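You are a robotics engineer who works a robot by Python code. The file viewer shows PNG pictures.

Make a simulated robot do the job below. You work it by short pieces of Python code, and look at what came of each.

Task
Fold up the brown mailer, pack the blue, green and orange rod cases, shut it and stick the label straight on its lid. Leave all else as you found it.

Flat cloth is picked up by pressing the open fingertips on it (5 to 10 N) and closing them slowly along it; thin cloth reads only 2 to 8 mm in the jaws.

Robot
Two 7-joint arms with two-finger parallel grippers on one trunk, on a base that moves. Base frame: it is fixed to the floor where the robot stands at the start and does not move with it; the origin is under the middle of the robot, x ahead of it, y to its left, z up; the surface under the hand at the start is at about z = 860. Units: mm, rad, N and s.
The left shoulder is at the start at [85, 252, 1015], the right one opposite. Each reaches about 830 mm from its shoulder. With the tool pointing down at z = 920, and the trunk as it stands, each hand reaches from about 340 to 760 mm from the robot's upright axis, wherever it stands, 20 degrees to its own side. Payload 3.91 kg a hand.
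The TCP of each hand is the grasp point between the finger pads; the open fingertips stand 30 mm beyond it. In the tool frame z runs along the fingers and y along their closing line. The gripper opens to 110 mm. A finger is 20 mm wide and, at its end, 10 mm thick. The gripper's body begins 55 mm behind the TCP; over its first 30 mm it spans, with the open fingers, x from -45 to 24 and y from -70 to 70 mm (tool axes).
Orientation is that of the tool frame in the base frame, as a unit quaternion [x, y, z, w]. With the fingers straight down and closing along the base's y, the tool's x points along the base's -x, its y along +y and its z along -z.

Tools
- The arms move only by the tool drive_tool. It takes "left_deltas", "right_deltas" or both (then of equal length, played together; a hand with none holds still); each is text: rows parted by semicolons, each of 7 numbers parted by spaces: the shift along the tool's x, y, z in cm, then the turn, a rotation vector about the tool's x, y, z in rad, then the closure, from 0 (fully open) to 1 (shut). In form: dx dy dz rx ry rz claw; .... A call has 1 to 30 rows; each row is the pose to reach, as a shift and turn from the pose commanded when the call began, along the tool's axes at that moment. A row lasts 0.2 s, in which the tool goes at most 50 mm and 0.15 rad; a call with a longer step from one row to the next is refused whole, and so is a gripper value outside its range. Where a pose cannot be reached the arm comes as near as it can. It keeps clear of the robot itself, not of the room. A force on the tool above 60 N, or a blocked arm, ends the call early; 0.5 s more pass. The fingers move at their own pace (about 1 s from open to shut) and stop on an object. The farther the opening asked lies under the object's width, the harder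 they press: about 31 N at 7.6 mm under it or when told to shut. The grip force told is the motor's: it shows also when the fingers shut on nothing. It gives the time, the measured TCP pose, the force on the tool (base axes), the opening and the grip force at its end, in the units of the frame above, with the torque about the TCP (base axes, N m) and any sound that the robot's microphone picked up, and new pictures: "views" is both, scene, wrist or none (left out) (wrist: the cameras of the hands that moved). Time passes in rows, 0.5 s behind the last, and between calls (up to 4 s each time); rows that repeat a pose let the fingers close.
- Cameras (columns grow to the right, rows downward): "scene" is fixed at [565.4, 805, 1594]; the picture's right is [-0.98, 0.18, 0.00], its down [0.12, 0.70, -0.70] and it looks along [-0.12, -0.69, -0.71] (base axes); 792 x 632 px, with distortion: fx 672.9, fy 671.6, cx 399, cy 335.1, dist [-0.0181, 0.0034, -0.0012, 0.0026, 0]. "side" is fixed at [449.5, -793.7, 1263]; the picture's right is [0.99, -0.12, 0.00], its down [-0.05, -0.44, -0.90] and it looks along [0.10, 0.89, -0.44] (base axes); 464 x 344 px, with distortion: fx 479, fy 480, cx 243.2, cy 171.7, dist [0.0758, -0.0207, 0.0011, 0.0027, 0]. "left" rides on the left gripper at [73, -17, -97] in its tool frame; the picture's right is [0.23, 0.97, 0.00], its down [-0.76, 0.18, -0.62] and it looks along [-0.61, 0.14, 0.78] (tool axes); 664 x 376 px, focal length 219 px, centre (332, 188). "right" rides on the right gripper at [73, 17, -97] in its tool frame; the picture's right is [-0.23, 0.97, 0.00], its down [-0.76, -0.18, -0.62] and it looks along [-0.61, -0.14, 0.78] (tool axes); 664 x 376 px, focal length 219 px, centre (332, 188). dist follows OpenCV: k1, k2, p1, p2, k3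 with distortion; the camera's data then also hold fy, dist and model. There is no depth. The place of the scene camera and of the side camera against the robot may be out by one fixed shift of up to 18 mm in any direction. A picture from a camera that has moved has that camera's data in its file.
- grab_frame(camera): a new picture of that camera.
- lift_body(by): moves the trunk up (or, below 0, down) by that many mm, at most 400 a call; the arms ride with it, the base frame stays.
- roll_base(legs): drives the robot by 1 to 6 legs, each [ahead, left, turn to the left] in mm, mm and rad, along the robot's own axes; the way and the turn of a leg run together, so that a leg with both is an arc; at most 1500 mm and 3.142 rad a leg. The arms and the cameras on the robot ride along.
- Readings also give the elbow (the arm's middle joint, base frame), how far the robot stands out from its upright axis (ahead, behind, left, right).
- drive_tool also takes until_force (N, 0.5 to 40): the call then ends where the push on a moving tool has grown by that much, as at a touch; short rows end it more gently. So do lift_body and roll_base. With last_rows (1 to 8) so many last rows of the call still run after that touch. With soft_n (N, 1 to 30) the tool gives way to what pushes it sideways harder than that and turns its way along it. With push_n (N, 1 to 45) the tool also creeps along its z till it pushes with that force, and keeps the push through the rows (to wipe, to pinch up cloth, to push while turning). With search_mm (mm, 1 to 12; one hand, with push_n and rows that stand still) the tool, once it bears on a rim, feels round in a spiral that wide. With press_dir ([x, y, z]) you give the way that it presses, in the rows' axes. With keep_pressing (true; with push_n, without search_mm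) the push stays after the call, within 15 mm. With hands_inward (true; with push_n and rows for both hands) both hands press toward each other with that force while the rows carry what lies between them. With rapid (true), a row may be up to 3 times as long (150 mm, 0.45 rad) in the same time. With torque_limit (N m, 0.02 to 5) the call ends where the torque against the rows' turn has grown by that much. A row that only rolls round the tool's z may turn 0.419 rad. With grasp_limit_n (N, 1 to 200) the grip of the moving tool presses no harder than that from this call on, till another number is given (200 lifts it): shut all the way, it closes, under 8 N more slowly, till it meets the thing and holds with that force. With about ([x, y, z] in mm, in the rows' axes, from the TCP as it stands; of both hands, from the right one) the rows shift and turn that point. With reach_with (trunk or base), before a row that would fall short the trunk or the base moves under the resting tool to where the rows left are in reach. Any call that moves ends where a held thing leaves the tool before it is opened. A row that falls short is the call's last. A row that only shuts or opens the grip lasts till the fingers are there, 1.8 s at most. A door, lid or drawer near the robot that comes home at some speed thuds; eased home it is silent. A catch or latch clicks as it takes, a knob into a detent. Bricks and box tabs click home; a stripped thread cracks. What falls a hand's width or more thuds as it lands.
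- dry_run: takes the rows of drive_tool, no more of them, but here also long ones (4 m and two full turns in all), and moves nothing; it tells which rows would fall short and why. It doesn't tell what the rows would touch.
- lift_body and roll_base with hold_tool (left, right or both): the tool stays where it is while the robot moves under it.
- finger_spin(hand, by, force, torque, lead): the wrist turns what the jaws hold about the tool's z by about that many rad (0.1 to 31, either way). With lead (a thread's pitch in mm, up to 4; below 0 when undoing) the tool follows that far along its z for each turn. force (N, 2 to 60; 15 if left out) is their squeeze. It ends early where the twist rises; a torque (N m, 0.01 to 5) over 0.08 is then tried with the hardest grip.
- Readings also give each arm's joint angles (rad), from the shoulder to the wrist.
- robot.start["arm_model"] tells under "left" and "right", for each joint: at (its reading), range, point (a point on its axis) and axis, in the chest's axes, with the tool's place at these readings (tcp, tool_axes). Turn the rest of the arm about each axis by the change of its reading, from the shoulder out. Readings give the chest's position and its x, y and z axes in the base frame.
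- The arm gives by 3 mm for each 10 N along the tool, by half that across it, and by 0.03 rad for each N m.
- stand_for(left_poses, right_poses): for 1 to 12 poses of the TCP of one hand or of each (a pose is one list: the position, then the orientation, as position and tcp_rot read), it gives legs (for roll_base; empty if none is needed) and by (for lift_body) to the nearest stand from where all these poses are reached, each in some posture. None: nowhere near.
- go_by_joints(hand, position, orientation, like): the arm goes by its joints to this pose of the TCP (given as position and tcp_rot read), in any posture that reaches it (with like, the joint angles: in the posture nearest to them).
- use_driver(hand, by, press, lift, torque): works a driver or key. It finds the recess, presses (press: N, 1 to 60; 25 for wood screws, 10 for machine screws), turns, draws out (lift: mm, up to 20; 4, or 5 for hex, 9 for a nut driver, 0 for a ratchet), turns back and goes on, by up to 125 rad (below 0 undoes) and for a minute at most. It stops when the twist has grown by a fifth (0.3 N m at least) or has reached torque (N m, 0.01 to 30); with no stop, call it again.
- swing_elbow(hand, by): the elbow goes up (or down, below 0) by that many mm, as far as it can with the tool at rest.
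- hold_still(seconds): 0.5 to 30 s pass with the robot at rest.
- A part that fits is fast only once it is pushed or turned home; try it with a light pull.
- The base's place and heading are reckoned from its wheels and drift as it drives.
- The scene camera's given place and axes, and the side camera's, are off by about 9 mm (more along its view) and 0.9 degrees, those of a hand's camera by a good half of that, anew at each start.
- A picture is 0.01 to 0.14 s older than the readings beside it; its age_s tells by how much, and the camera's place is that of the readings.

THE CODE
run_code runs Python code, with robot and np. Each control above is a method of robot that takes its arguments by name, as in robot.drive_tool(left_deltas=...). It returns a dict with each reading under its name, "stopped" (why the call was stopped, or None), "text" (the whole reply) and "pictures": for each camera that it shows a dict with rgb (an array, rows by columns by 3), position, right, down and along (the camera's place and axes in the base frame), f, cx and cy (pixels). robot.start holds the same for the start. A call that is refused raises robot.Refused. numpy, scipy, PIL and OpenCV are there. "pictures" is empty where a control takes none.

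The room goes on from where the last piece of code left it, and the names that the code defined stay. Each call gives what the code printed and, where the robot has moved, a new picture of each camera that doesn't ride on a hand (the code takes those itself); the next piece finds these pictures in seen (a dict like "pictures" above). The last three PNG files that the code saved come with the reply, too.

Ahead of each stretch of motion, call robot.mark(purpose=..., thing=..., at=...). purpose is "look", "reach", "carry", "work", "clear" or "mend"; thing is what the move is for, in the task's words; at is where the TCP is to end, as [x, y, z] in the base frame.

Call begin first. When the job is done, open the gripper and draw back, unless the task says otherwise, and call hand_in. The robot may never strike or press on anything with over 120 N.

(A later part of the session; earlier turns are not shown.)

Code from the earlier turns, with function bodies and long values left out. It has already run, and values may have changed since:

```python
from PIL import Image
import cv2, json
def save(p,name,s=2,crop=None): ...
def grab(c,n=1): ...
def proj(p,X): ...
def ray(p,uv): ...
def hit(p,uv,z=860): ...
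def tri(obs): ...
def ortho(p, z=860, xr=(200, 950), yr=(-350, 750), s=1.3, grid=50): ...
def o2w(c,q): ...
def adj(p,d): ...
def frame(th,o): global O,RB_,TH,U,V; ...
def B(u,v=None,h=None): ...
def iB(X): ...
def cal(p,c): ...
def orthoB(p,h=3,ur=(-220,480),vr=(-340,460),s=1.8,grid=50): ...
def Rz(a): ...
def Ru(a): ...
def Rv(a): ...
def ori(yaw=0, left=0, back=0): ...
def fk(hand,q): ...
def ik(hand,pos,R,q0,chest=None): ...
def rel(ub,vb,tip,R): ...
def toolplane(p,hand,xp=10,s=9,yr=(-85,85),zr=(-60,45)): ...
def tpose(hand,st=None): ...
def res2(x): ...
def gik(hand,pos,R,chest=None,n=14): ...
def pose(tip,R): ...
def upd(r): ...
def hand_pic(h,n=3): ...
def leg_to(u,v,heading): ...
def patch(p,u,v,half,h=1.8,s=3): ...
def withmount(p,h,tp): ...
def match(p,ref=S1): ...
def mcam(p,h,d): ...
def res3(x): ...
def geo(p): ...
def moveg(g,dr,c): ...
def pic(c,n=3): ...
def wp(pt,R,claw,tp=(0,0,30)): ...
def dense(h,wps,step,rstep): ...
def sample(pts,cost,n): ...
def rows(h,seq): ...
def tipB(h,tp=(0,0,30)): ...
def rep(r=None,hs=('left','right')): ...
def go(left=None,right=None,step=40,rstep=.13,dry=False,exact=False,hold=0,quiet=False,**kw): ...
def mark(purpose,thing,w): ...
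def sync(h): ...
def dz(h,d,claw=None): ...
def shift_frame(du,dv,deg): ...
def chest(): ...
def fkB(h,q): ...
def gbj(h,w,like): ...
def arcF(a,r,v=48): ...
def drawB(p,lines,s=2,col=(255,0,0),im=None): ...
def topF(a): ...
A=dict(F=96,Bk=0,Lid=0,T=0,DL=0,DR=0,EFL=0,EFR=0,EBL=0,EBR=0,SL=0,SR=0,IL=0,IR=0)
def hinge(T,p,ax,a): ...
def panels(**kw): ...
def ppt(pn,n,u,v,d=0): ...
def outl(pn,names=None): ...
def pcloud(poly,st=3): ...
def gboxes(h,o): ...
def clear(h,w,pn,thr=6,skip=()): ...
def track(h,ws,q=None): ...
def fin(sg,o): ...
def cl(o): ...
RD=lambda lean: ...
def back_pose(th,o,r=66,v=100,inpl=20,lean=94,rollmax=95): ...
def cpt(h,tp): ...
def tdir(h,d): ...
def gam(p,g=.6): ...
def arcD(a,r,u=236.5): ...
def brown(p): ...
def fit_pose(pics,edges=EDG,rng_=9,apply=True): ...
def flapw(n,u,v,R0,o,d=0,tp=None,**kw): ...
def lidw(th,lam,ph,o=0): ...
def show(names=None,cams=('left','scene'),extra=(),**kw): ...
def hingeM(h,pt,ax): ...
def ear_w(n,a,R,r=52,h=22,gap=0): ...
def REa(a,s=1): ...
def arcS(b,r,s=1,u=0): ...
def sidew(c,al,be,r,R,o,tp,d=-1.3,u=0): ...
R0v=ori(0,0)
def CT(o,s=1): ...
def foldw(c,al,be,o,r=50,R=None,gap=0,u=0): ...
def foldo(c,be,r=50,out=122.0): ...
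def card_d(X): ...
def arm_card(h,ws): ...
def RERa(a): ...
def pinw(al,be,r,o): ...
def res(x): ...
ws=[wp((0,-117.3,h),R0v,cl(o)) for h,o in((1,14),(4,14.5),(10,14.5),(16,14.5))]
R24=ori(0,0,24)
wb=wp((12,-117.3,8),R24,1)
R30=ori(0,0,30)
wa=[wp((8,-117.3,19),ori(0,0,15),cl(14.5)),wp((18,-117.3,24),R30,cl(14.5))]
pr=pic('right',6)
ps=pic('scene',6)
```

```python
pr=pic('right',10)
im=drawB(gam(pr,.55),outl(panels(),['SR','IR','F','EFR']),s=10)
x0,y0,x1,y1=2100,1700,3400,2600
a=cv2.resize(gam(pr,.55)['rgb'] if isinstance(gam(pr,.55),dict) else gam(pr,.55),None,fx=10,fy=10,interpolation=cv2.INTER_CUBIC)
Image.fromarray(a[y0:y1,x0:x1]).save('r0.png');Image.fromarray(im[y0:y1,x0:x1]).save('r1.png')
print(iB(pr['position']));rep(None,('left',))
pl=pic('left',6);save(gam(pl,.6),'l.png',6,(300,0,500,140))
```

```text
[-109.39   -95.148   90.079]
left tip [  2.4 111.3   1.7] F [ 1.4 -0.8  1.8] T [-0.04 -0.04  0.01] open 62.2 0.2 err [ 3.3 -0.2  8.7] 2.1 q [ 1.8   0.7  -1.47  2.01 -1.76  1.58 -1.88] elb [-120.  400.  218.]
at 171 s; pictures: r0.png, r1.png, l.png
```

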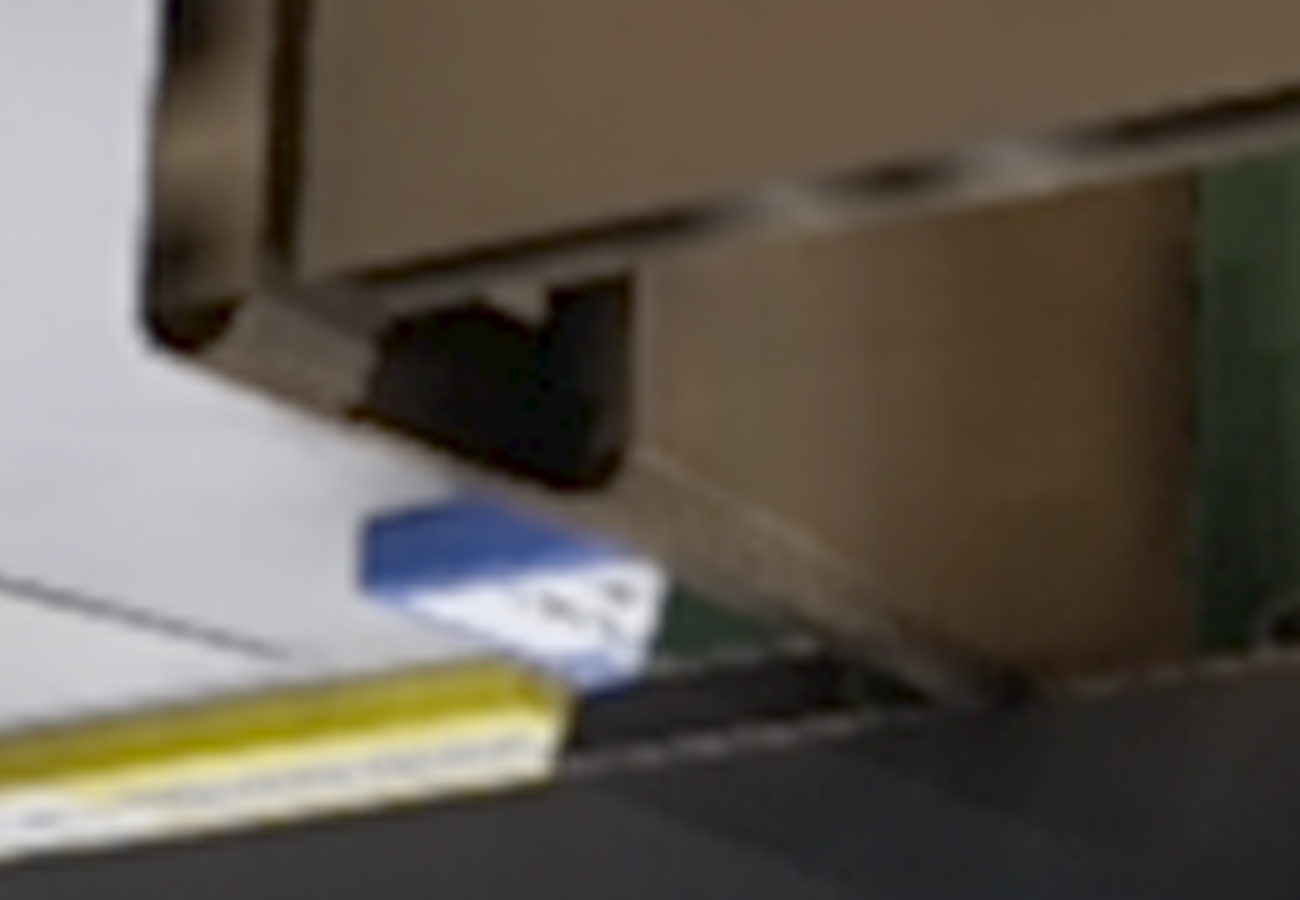

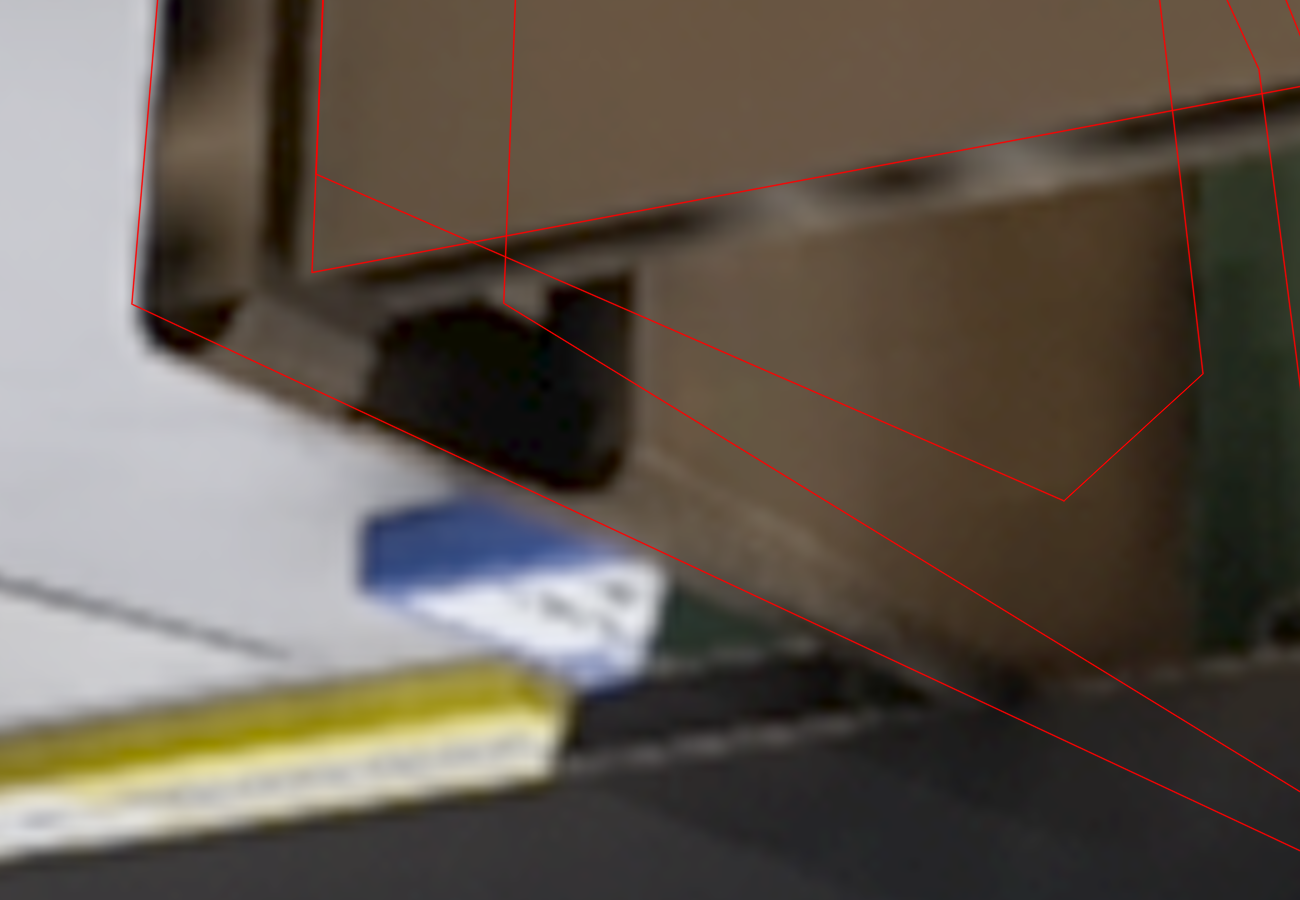

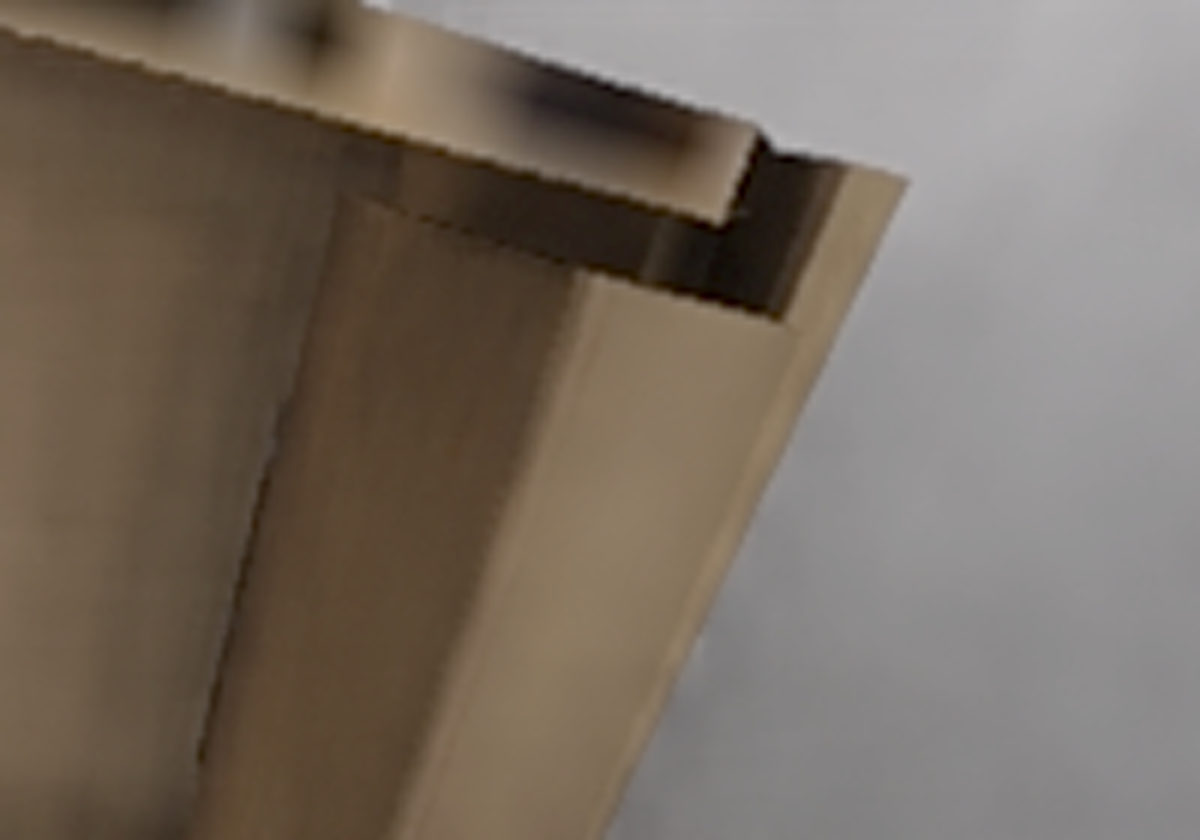

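```python
ws=[dz('right',(0,0,d),cl(o)) for d,o in((0.5,14),(0.5,14),(-3,14),(-6,14),(-8.5,14),(-8.5,10.6),(-8.5,10.6),(-8.5,10.6))]
r=go(right=ws,exact=True,grasp_limit_n=20)
rep(None,('left',))
def zoomr():
    pr=pic('right',8);save(gam(pr,.55),'r0.png',8,(200,150,350,260));ps=pic('scene',6);save(gam(ps,.7),'s.png',8,(345,280,495,400))
zoomr()
```

```text
> right joints allow a turn about the tool's z of: [4.887, -2.269]
right tip [  20.3 -117.2   12.8] F [ 3.8 -2.1 18.1] T [-0.06  0.78 -0.06] open 10.9 6.4 err [0.3 0.3 6.8] 0.6 q [ 1.97  0.47 -1.76  2.2  -2.24  1.54 -1.32] elb [ -53. -418.  257.]
left tip [  2.  111.2   1.5] F [0.7 0.2 2.9] T [-0.13 -0.03  0.03] open 62.2 0.1 err [ 3.  -0.3  8.5] 2.1 q [ 1.8   0.7  -1.47  2.01 -1.76  1.58 -1.88] elb [-120.  400.  218.]
at 173 s; pictures: scene, side, r0.png, s.png
```

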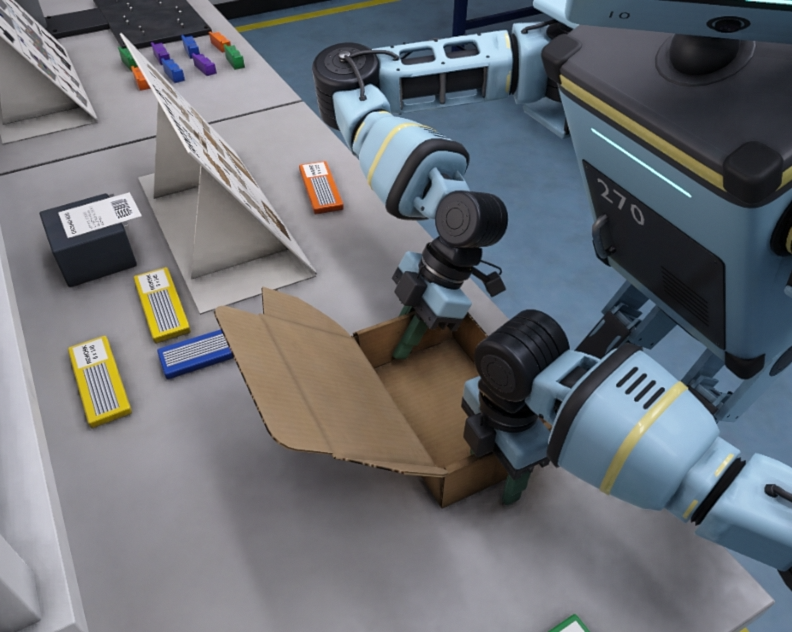

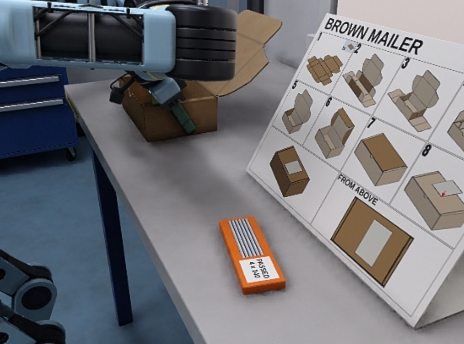

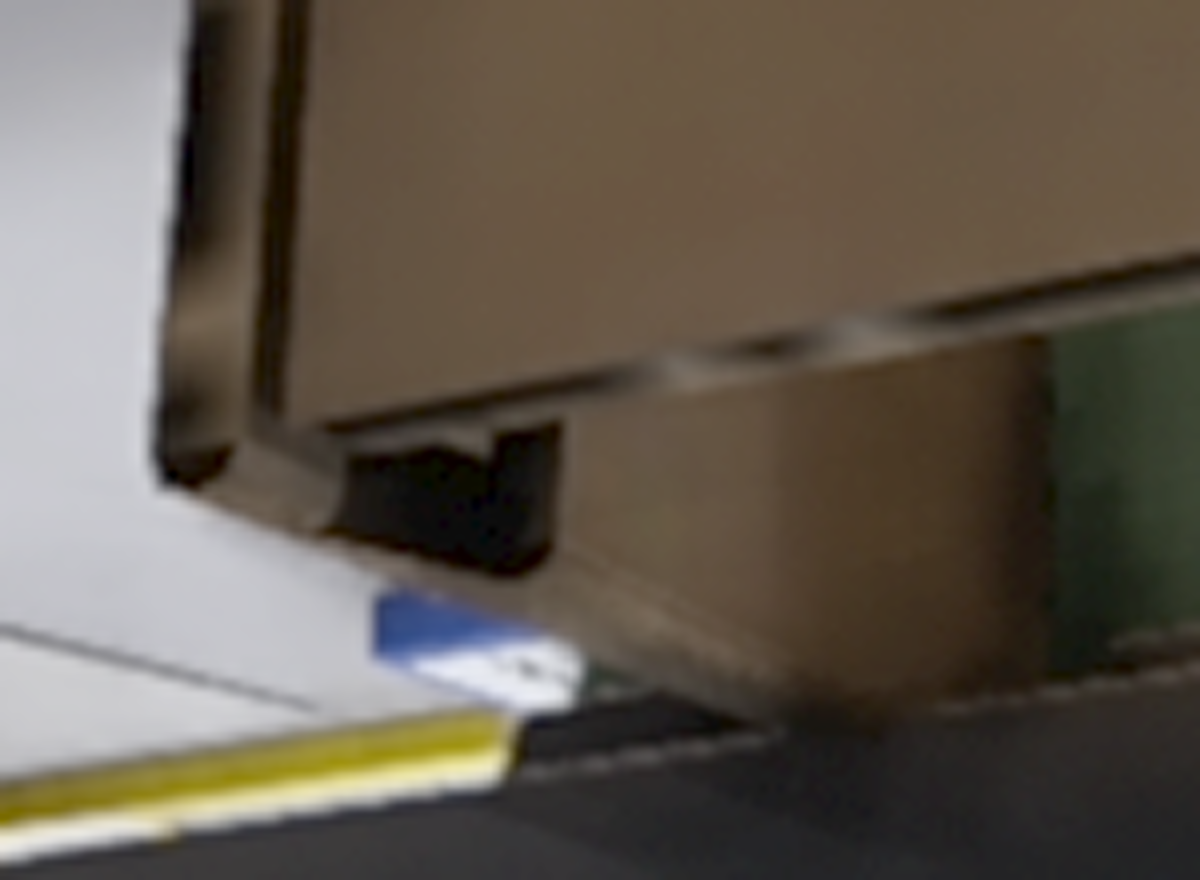

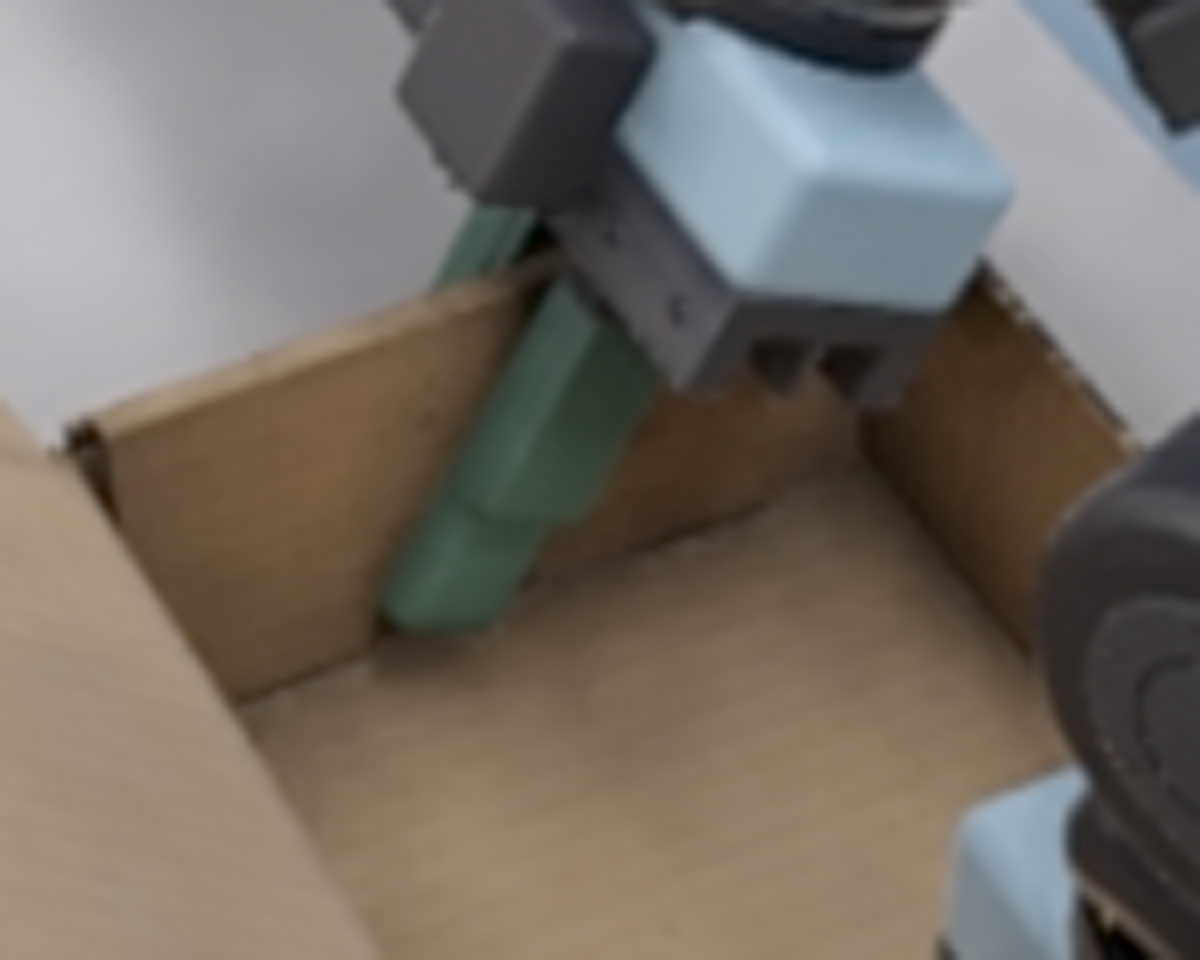

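```python
ws=[dz('right',(0,0,-1),1),dz('right',(0,0,-2),1),dz('right',(0,0,-2),1)]
r=go(right=ws,exact=True,grasp_limit_n=11)
zoomr()
```

```text
> right joints allow a turn about the tool's z of: [4.887, -2.269]
right tip [  20.8 -117.2   12.5] F [ 2.7 -2.9 22.4] T [-0.18  0.97 -0.07] open 9.4 10.4 err [0.7 0.3 8.4] 0.6 q [ 1.97  0.47 -1.76  2.2  -2.24  1.54 -1.32] elb [ -56. -422.  255.]
at 175 s; pictures: scene, side, r0.png, s.png
```

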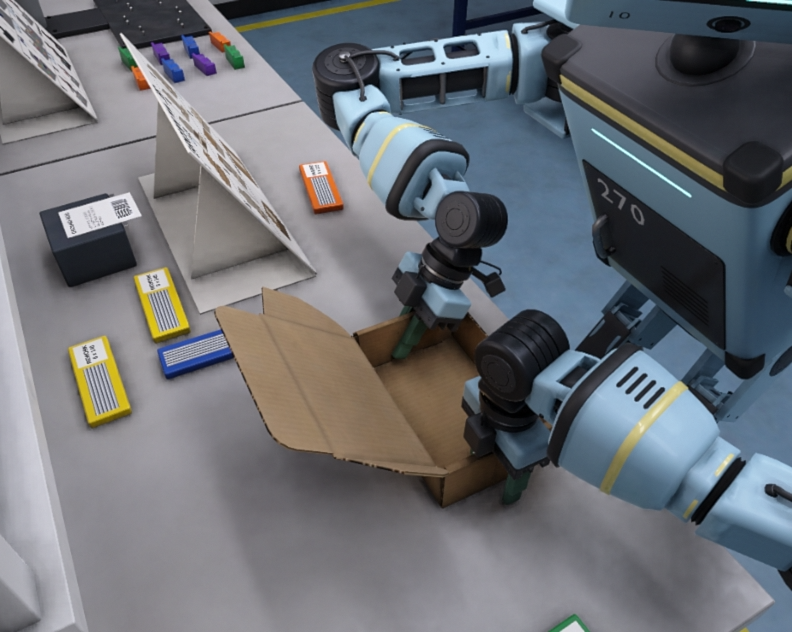

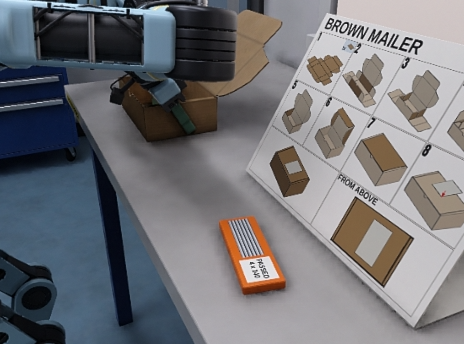

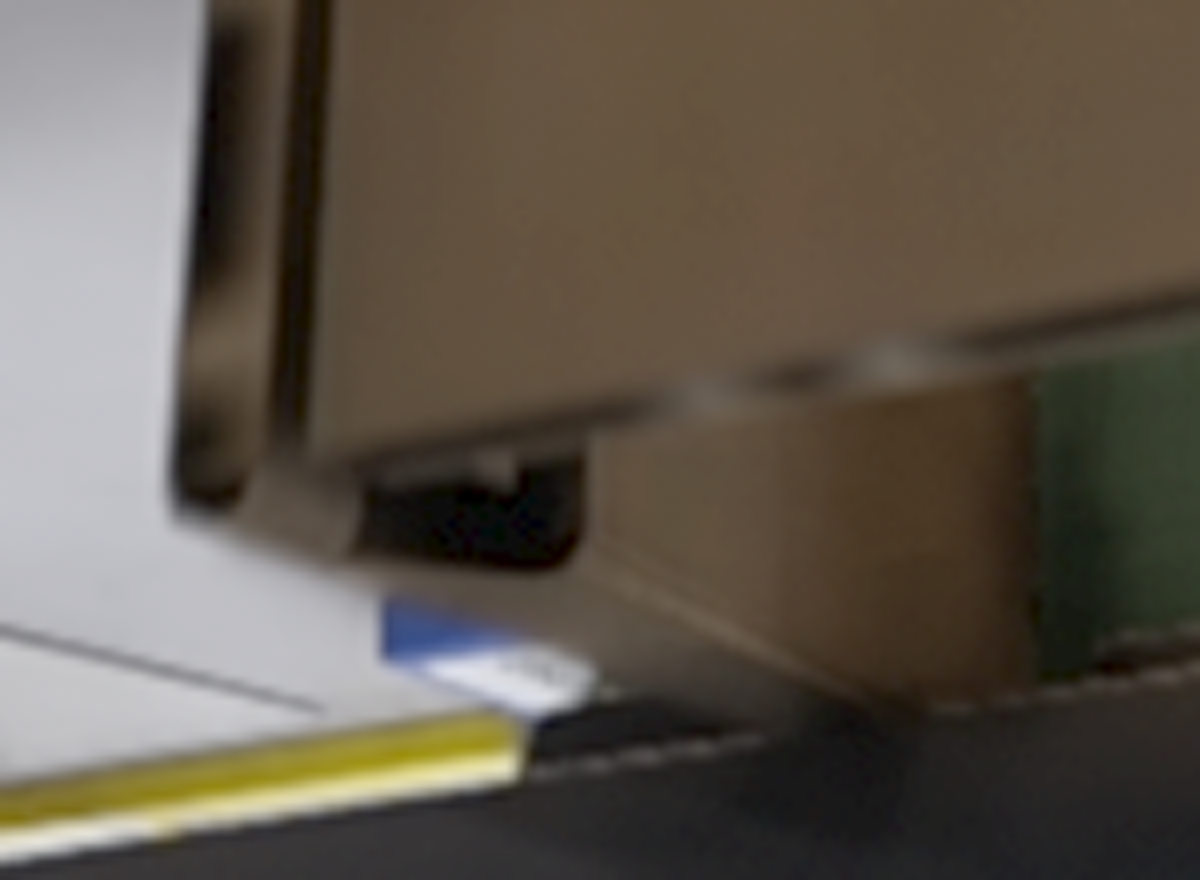

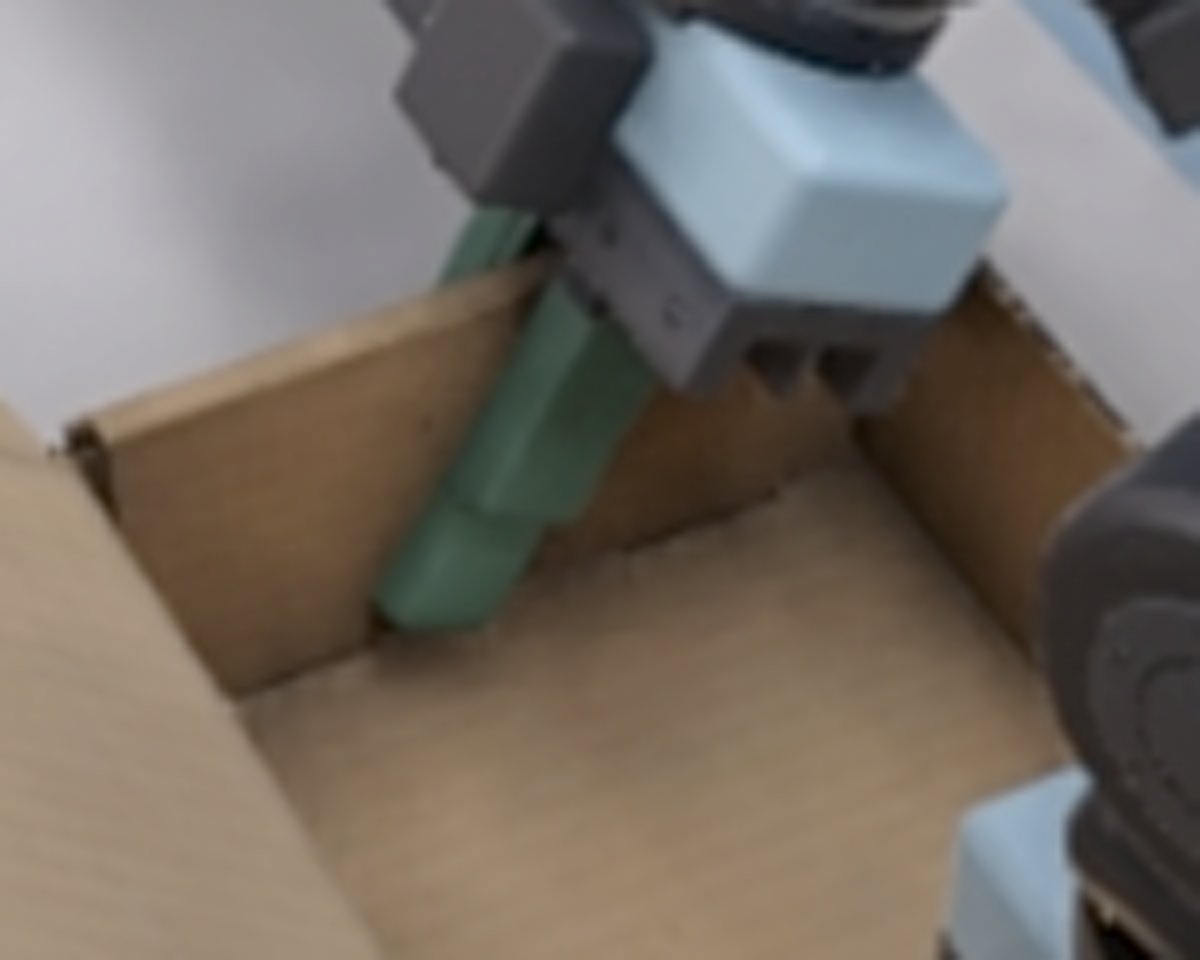

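```python
ws=[dz('right',(0,0,-2),1),dz('right',(0,0,-4),1),dz('right',(0,0,-5),1)]
r=go(right=ws,exact=True,grasp_limit_n=4)
zoomr()
```

```text
> right joints allow a turn about the tool's z of: [5.061, -2.269]
right tip [  20.4 -117.8   11.5] F [ 3.3 -4.4 34.2] T [-0.21  1.26 -0.07] open 9.5 11.0 err [ 0.3 -0.2 12.4] 0.5 q [ 1.97  0.47 -1.76  2.19 -2.25  1.54 -1.32] elb [ -53. -421.  251.]
at 176 s; pictures: scene, side, r0.png, s.png
```

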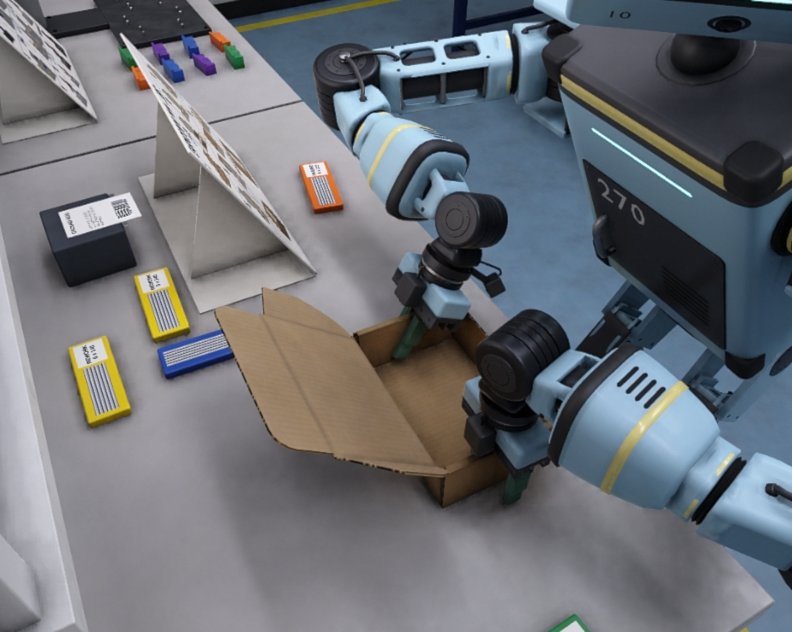

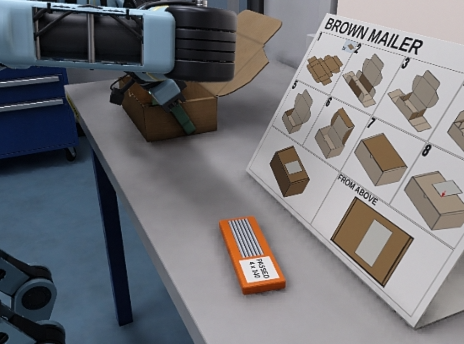

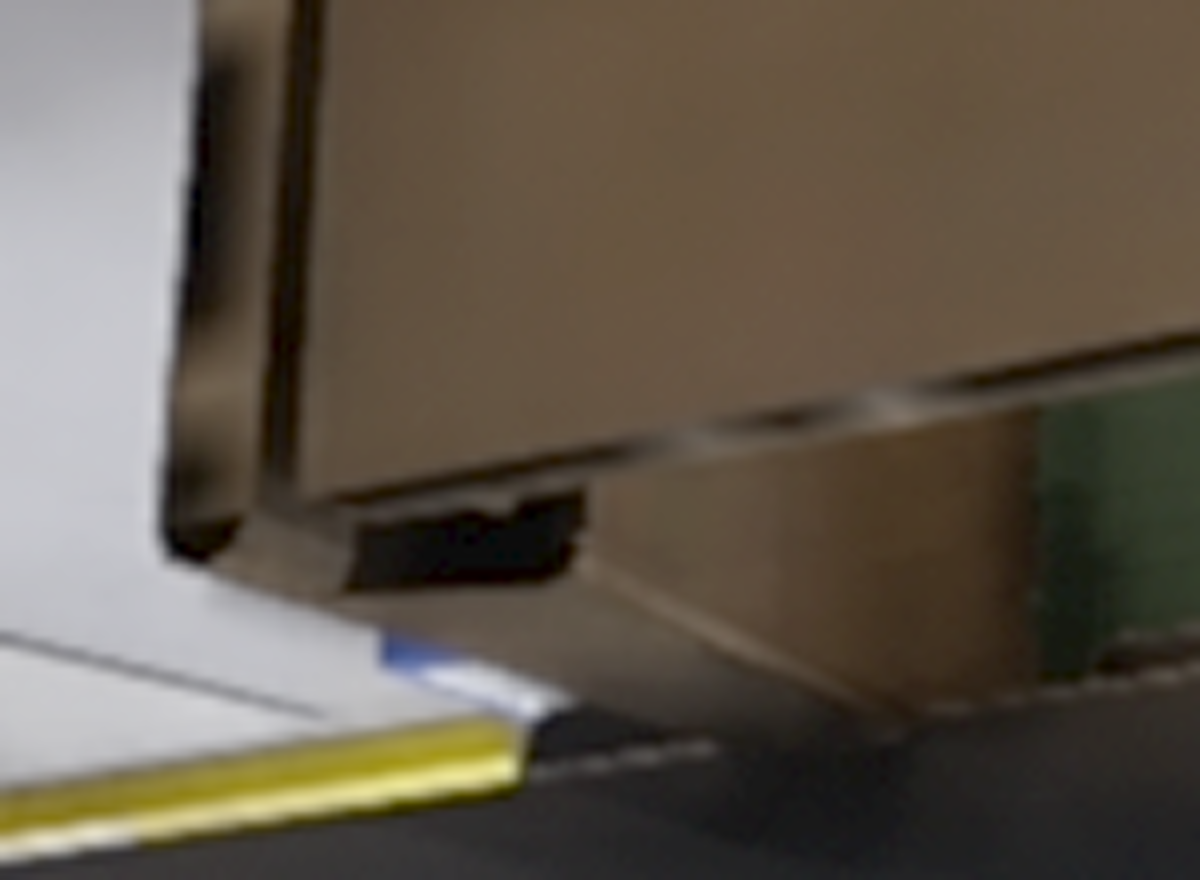

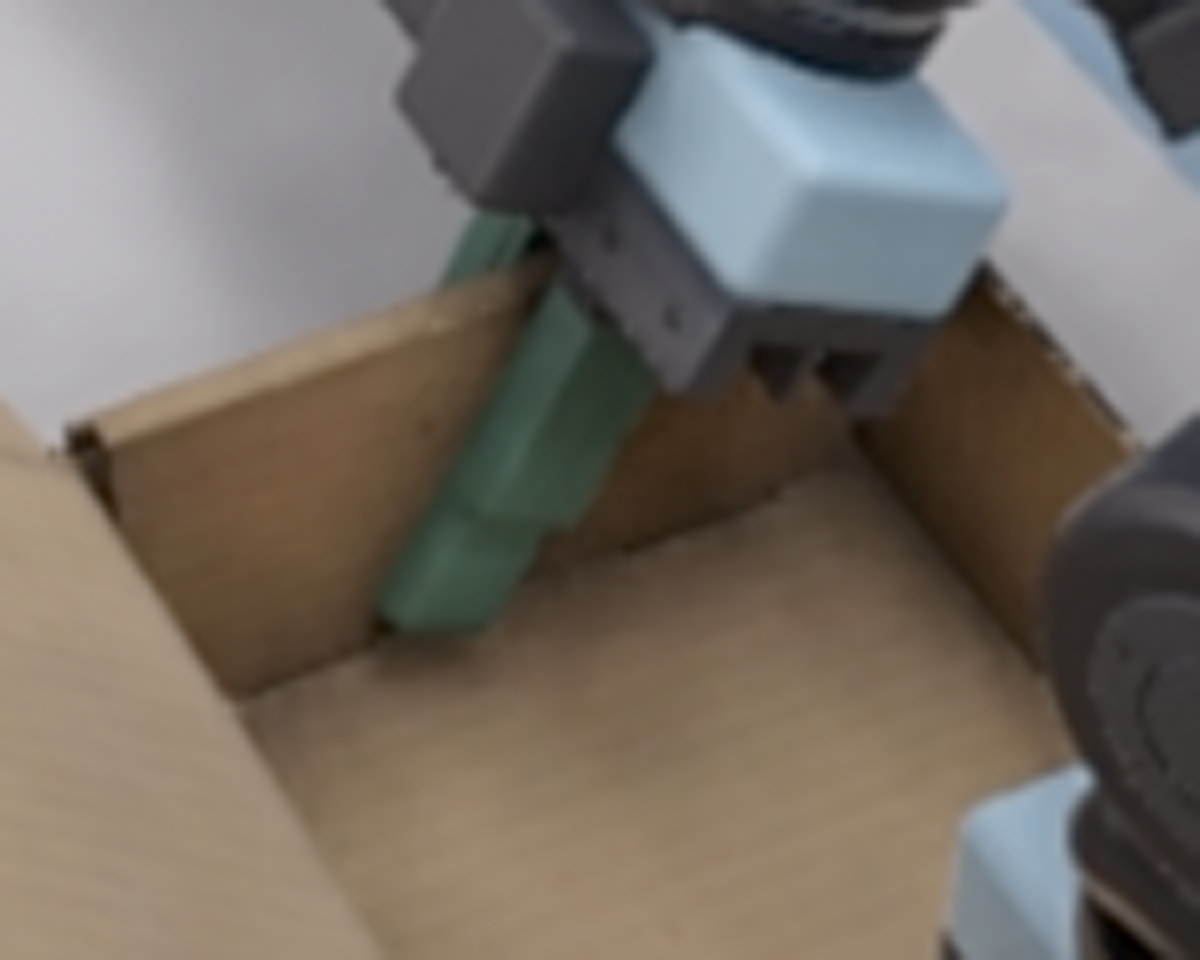

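```python
ws=[dz('right',(0,0,0),cl(18)),dz('right',(0,0,0),cl(18))]
r=go(right=ws,exact=True,grasp_limit_n=200)
print(r['text'][-600:])
zoomr()
```

```text
> right joints allow a turn about the tool's z of: [4.887, -2.269]
right tip [  21.2 -117.3   12.5] F [-0.4 -0.3  4.7] T [0.03 0.22 0.05] open 18.7 0.1 err [ 1.2  0.4 13.4] 0.9 q [ 1.97  0.47 -1.76  2.19 -2.24  1.54 -1.32] elb [ -56. -420.  254.]
.957, 0.039, 0.247]
right_force: [-0.3, -0.4, 4.7]
right_mean force: [-0.38, -0.48, 3.85]
right_ft_torque: [-0.04, 0.22, 0.05]
right_opening: 18.7
right_gripper_force: 0.1
right_joint angles: [1.972, 0.471, -1.761, 2.194, -2.238, 1.541, -1.319]
right_elbow: [479.3, -137.2, 1114.2]
right joints allow a turn about the tool's z of: [4.887, -2.269]
trunk travel left (down, up): [-403.0, 112.0]
robot x, y, heading: [0.7, 98.2, 0.341]
stands out: [487.0, 290.0, 510.0, 441.0]
chest position: [46.1, 108.5, 1148.8]
chest axes: [[0.8428, 0.3001, -0.4467], [-0.3355, 0.942, 0.0], [0.4208, 0.1499, 0.8947]]
at 177 s; pictures: scene, side, r0.png, s.png
```

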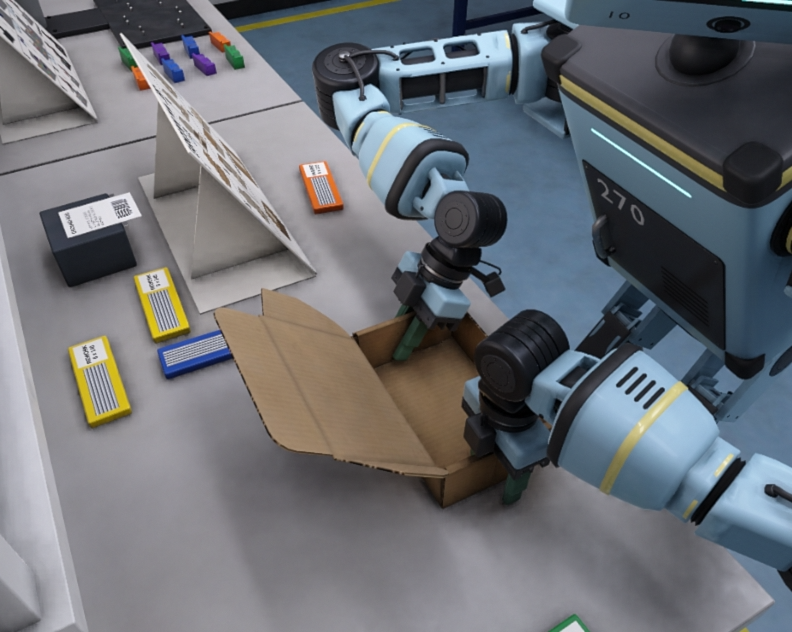

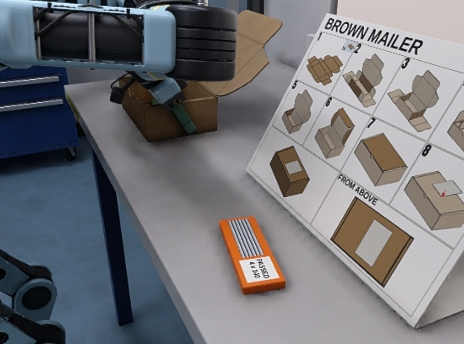

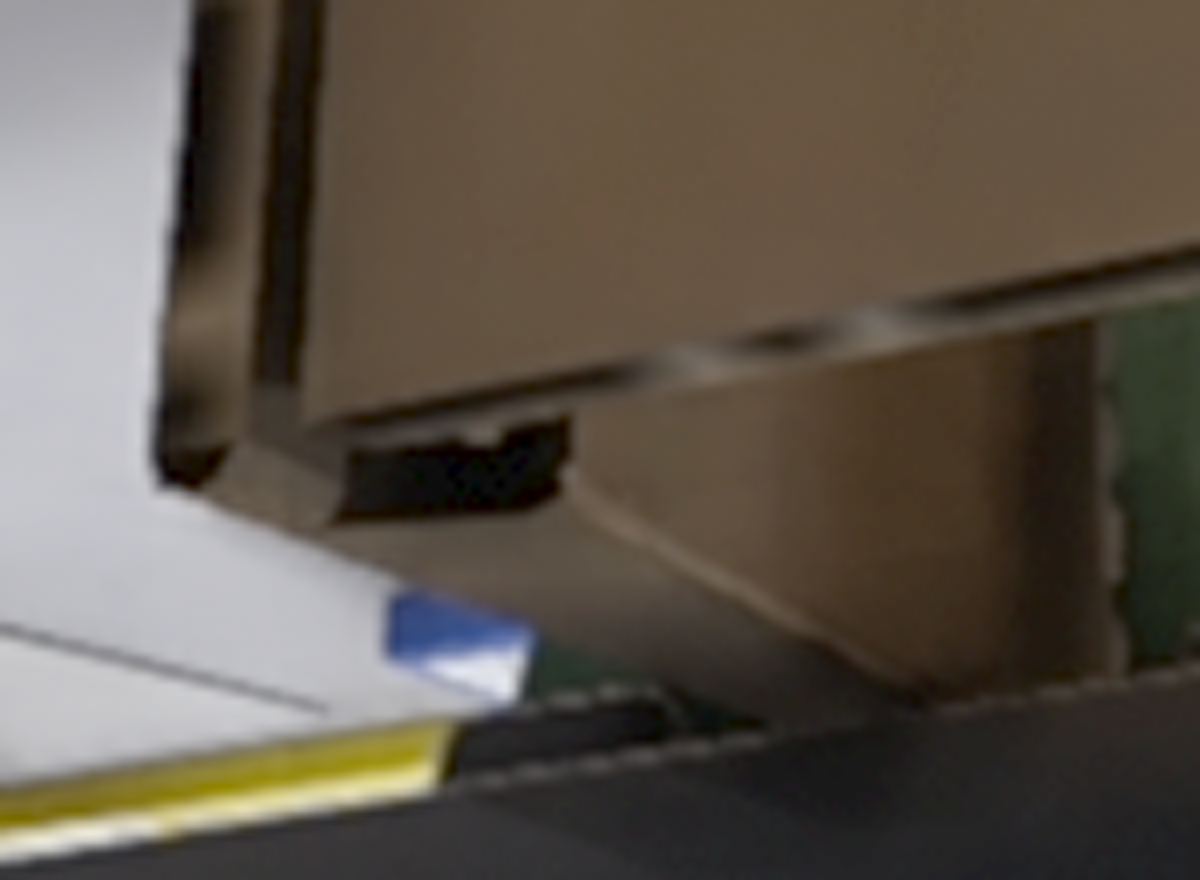

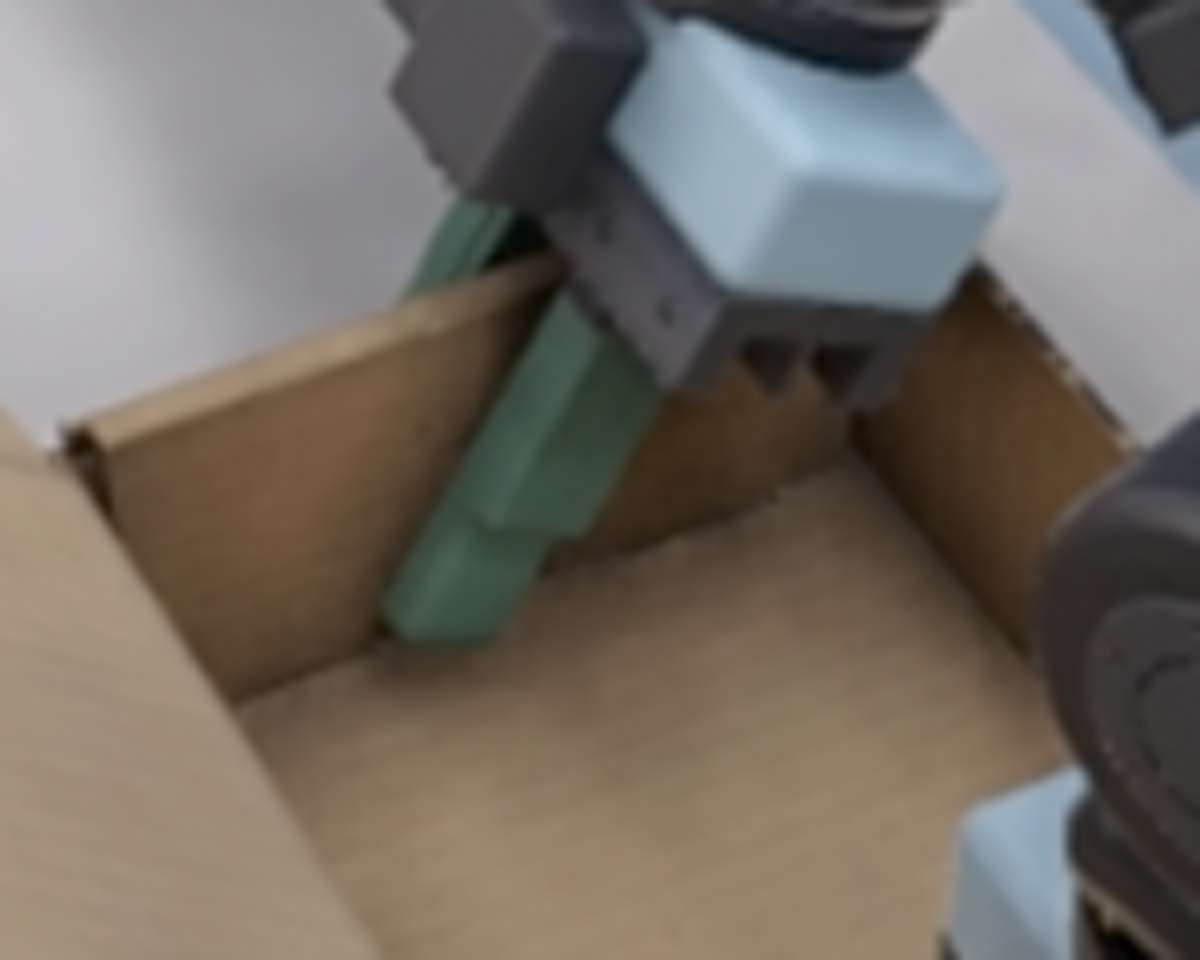

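```python
pr=pic('right',10)
def rayB(p,uv):
    X=iB(hit(p,uv,z=860));C=iB(p['position']);d=X-C;return C,d/np.linalg.norm(d)
def onU(p,uv,u):
    C,d=rayB(p,uv);return C+d*(u-C[0])/d[0]
def z8(x,y):return (200+(x+.5)/8-.5,150+(y+.5)/8-.5)
for nm,(x,y),u in(('outer wall top outer',(160,483),-75),('outer wall top inner',(235,445),-75),('spine top outer',(325,523),-71),('spine top inner',(530,510),-71),('inner wall top',(565,470),-71),('front wall top',(330,425),-75),('front wall top2',(1150,262),-75)):
    print(nm,onU(pr,z8(x,y),u).round(2))
g=robot.grab_frame(camera='right');print(g['text'][:1500])
save(gam(pr,.45),'r0.png',14,(210,185,300,245))
```

```text
outer wall top outer [ -75.   -119.61   75.14]
outer wall top inner [ -75.   -117.8    74.58]
spine top outer [ -71.   -118.18   75.27]
spine top inner [ -71.   -112.83   75.87]
inner wall top [ -71.   -111.94   75.04]
front wall top [ -75.   -115.48   74.54]
front wall top2 [-75.   -97.06  74.41]
taken
at 177 s; pictures: r0.png
```

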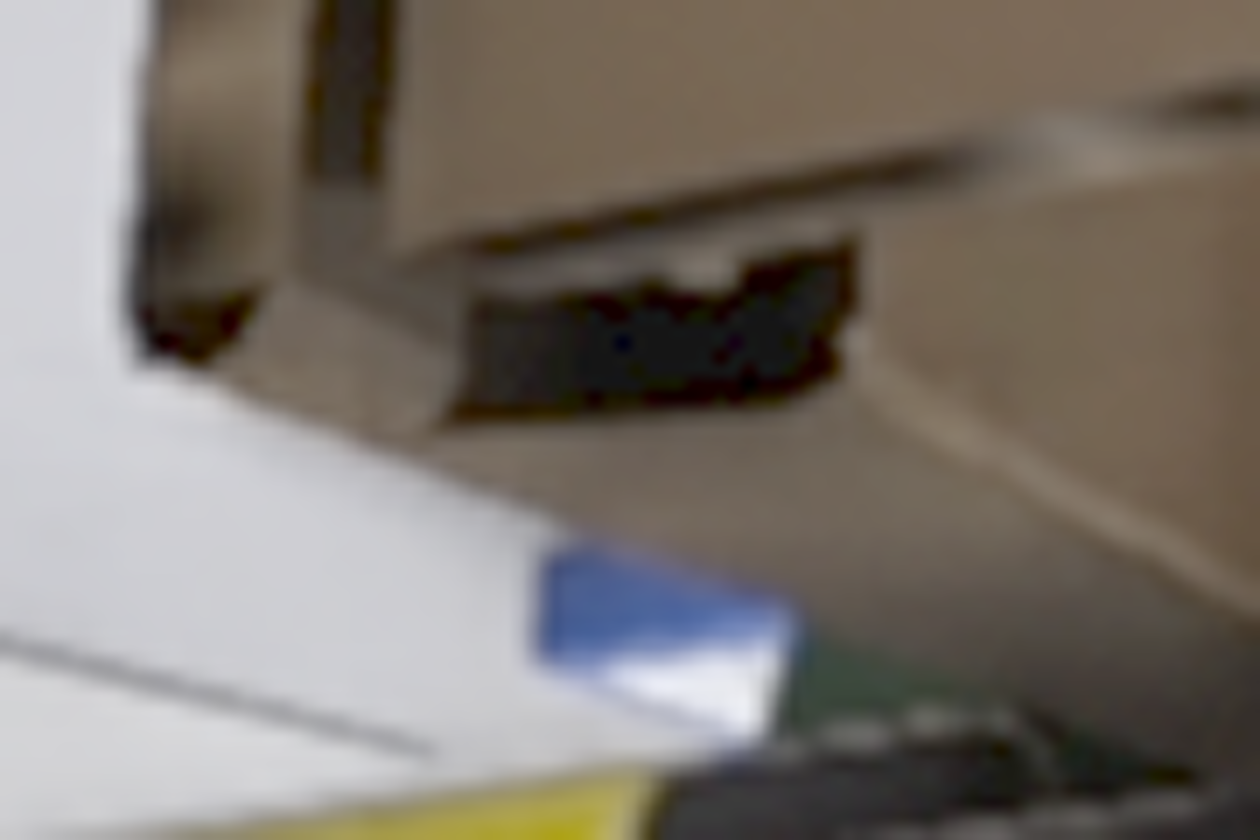

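```python
pl=pic('left',10)
save(gam(pl,.5),'l.png',14,(380,10,470,70))
print(iB(pl['position']))
```

```text
[-72.366 100.94  122.683]
at 177 s; pictures: l.png
```

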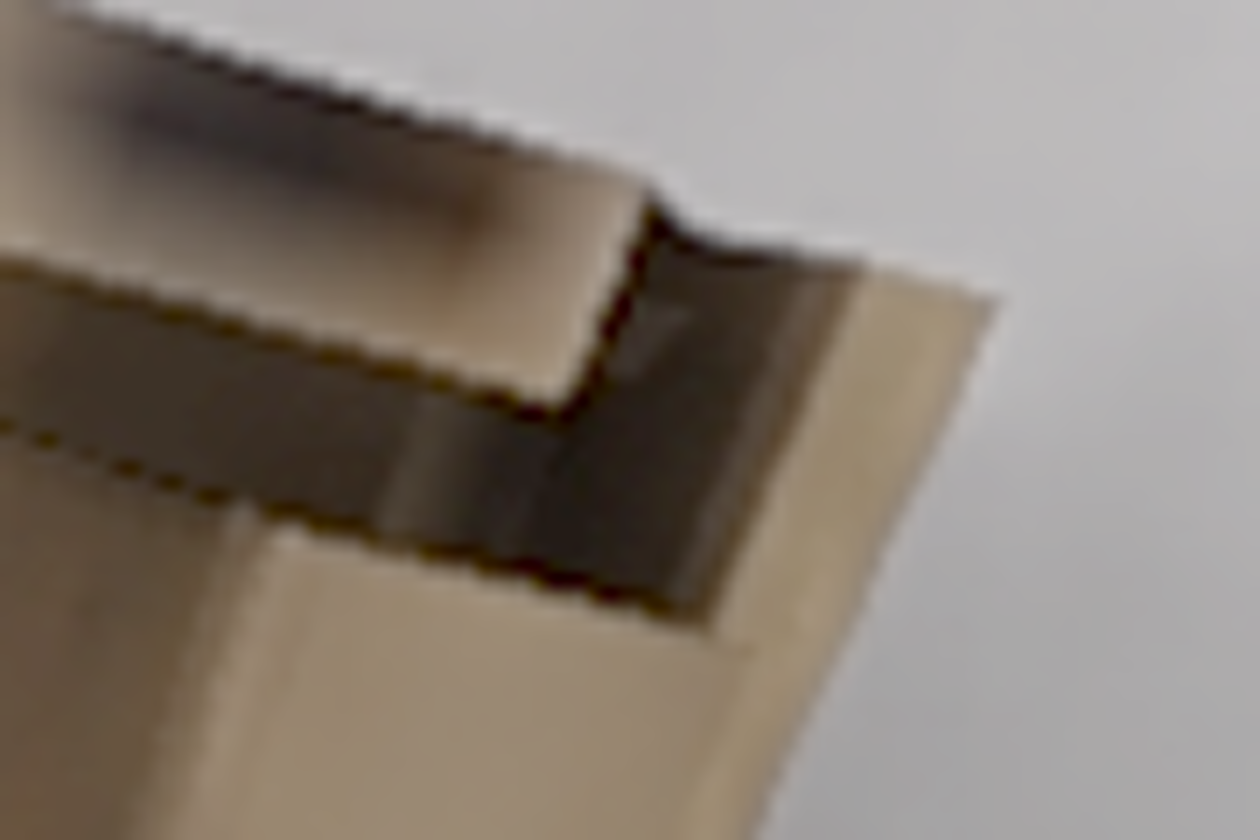

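```python
def onH(p,uv,h):
    C,d=rayB(p,uv);return C+d*(h-C[2])/d[2]
z14=lambda x,y:(380+(x+.5)/14-.5,10+(y+.5)/14-.5)
for nm,xy in(('outer top outer',(1000,298)),('outer top inner',(865,262)),('spine outer',(752,648)),('spine inner',(285,532)),('inner wall top',(243,505)),('front wall end',(560,410)),('front wall end o',(650,185))):
    print(nm,onH(pl,z14(*xy),75.3).round(2), onH(pl,z14(*xy),74.3).round(2))
```

```text
outer top outer [-74.17 121.71  75.3 ] [-74.2  122.15  74.3 ]
outer top inner [-74.12 119.87  75.3 ] [-74.16 120.27  74.3 ]
spine outer [-70.02 120.6   75.3 ] [-69.97 121.01  74.3 ]
spine inner [-69.87 114.    75.3 ] [-69.81 114.28  74.3 ]
inner wall top [-70.02 113.35  75.3 ] [-69.97 113.61  74.3 ]
front wall end [-71.88 116.88  75.3 ] [-71.87 117.22  74.3 ]
front wall end o [-74.24 116.89  75.3 ] [-74.27 117.23  74.3 ]
at 177 s; pictures: none, as the robot has not moved
```

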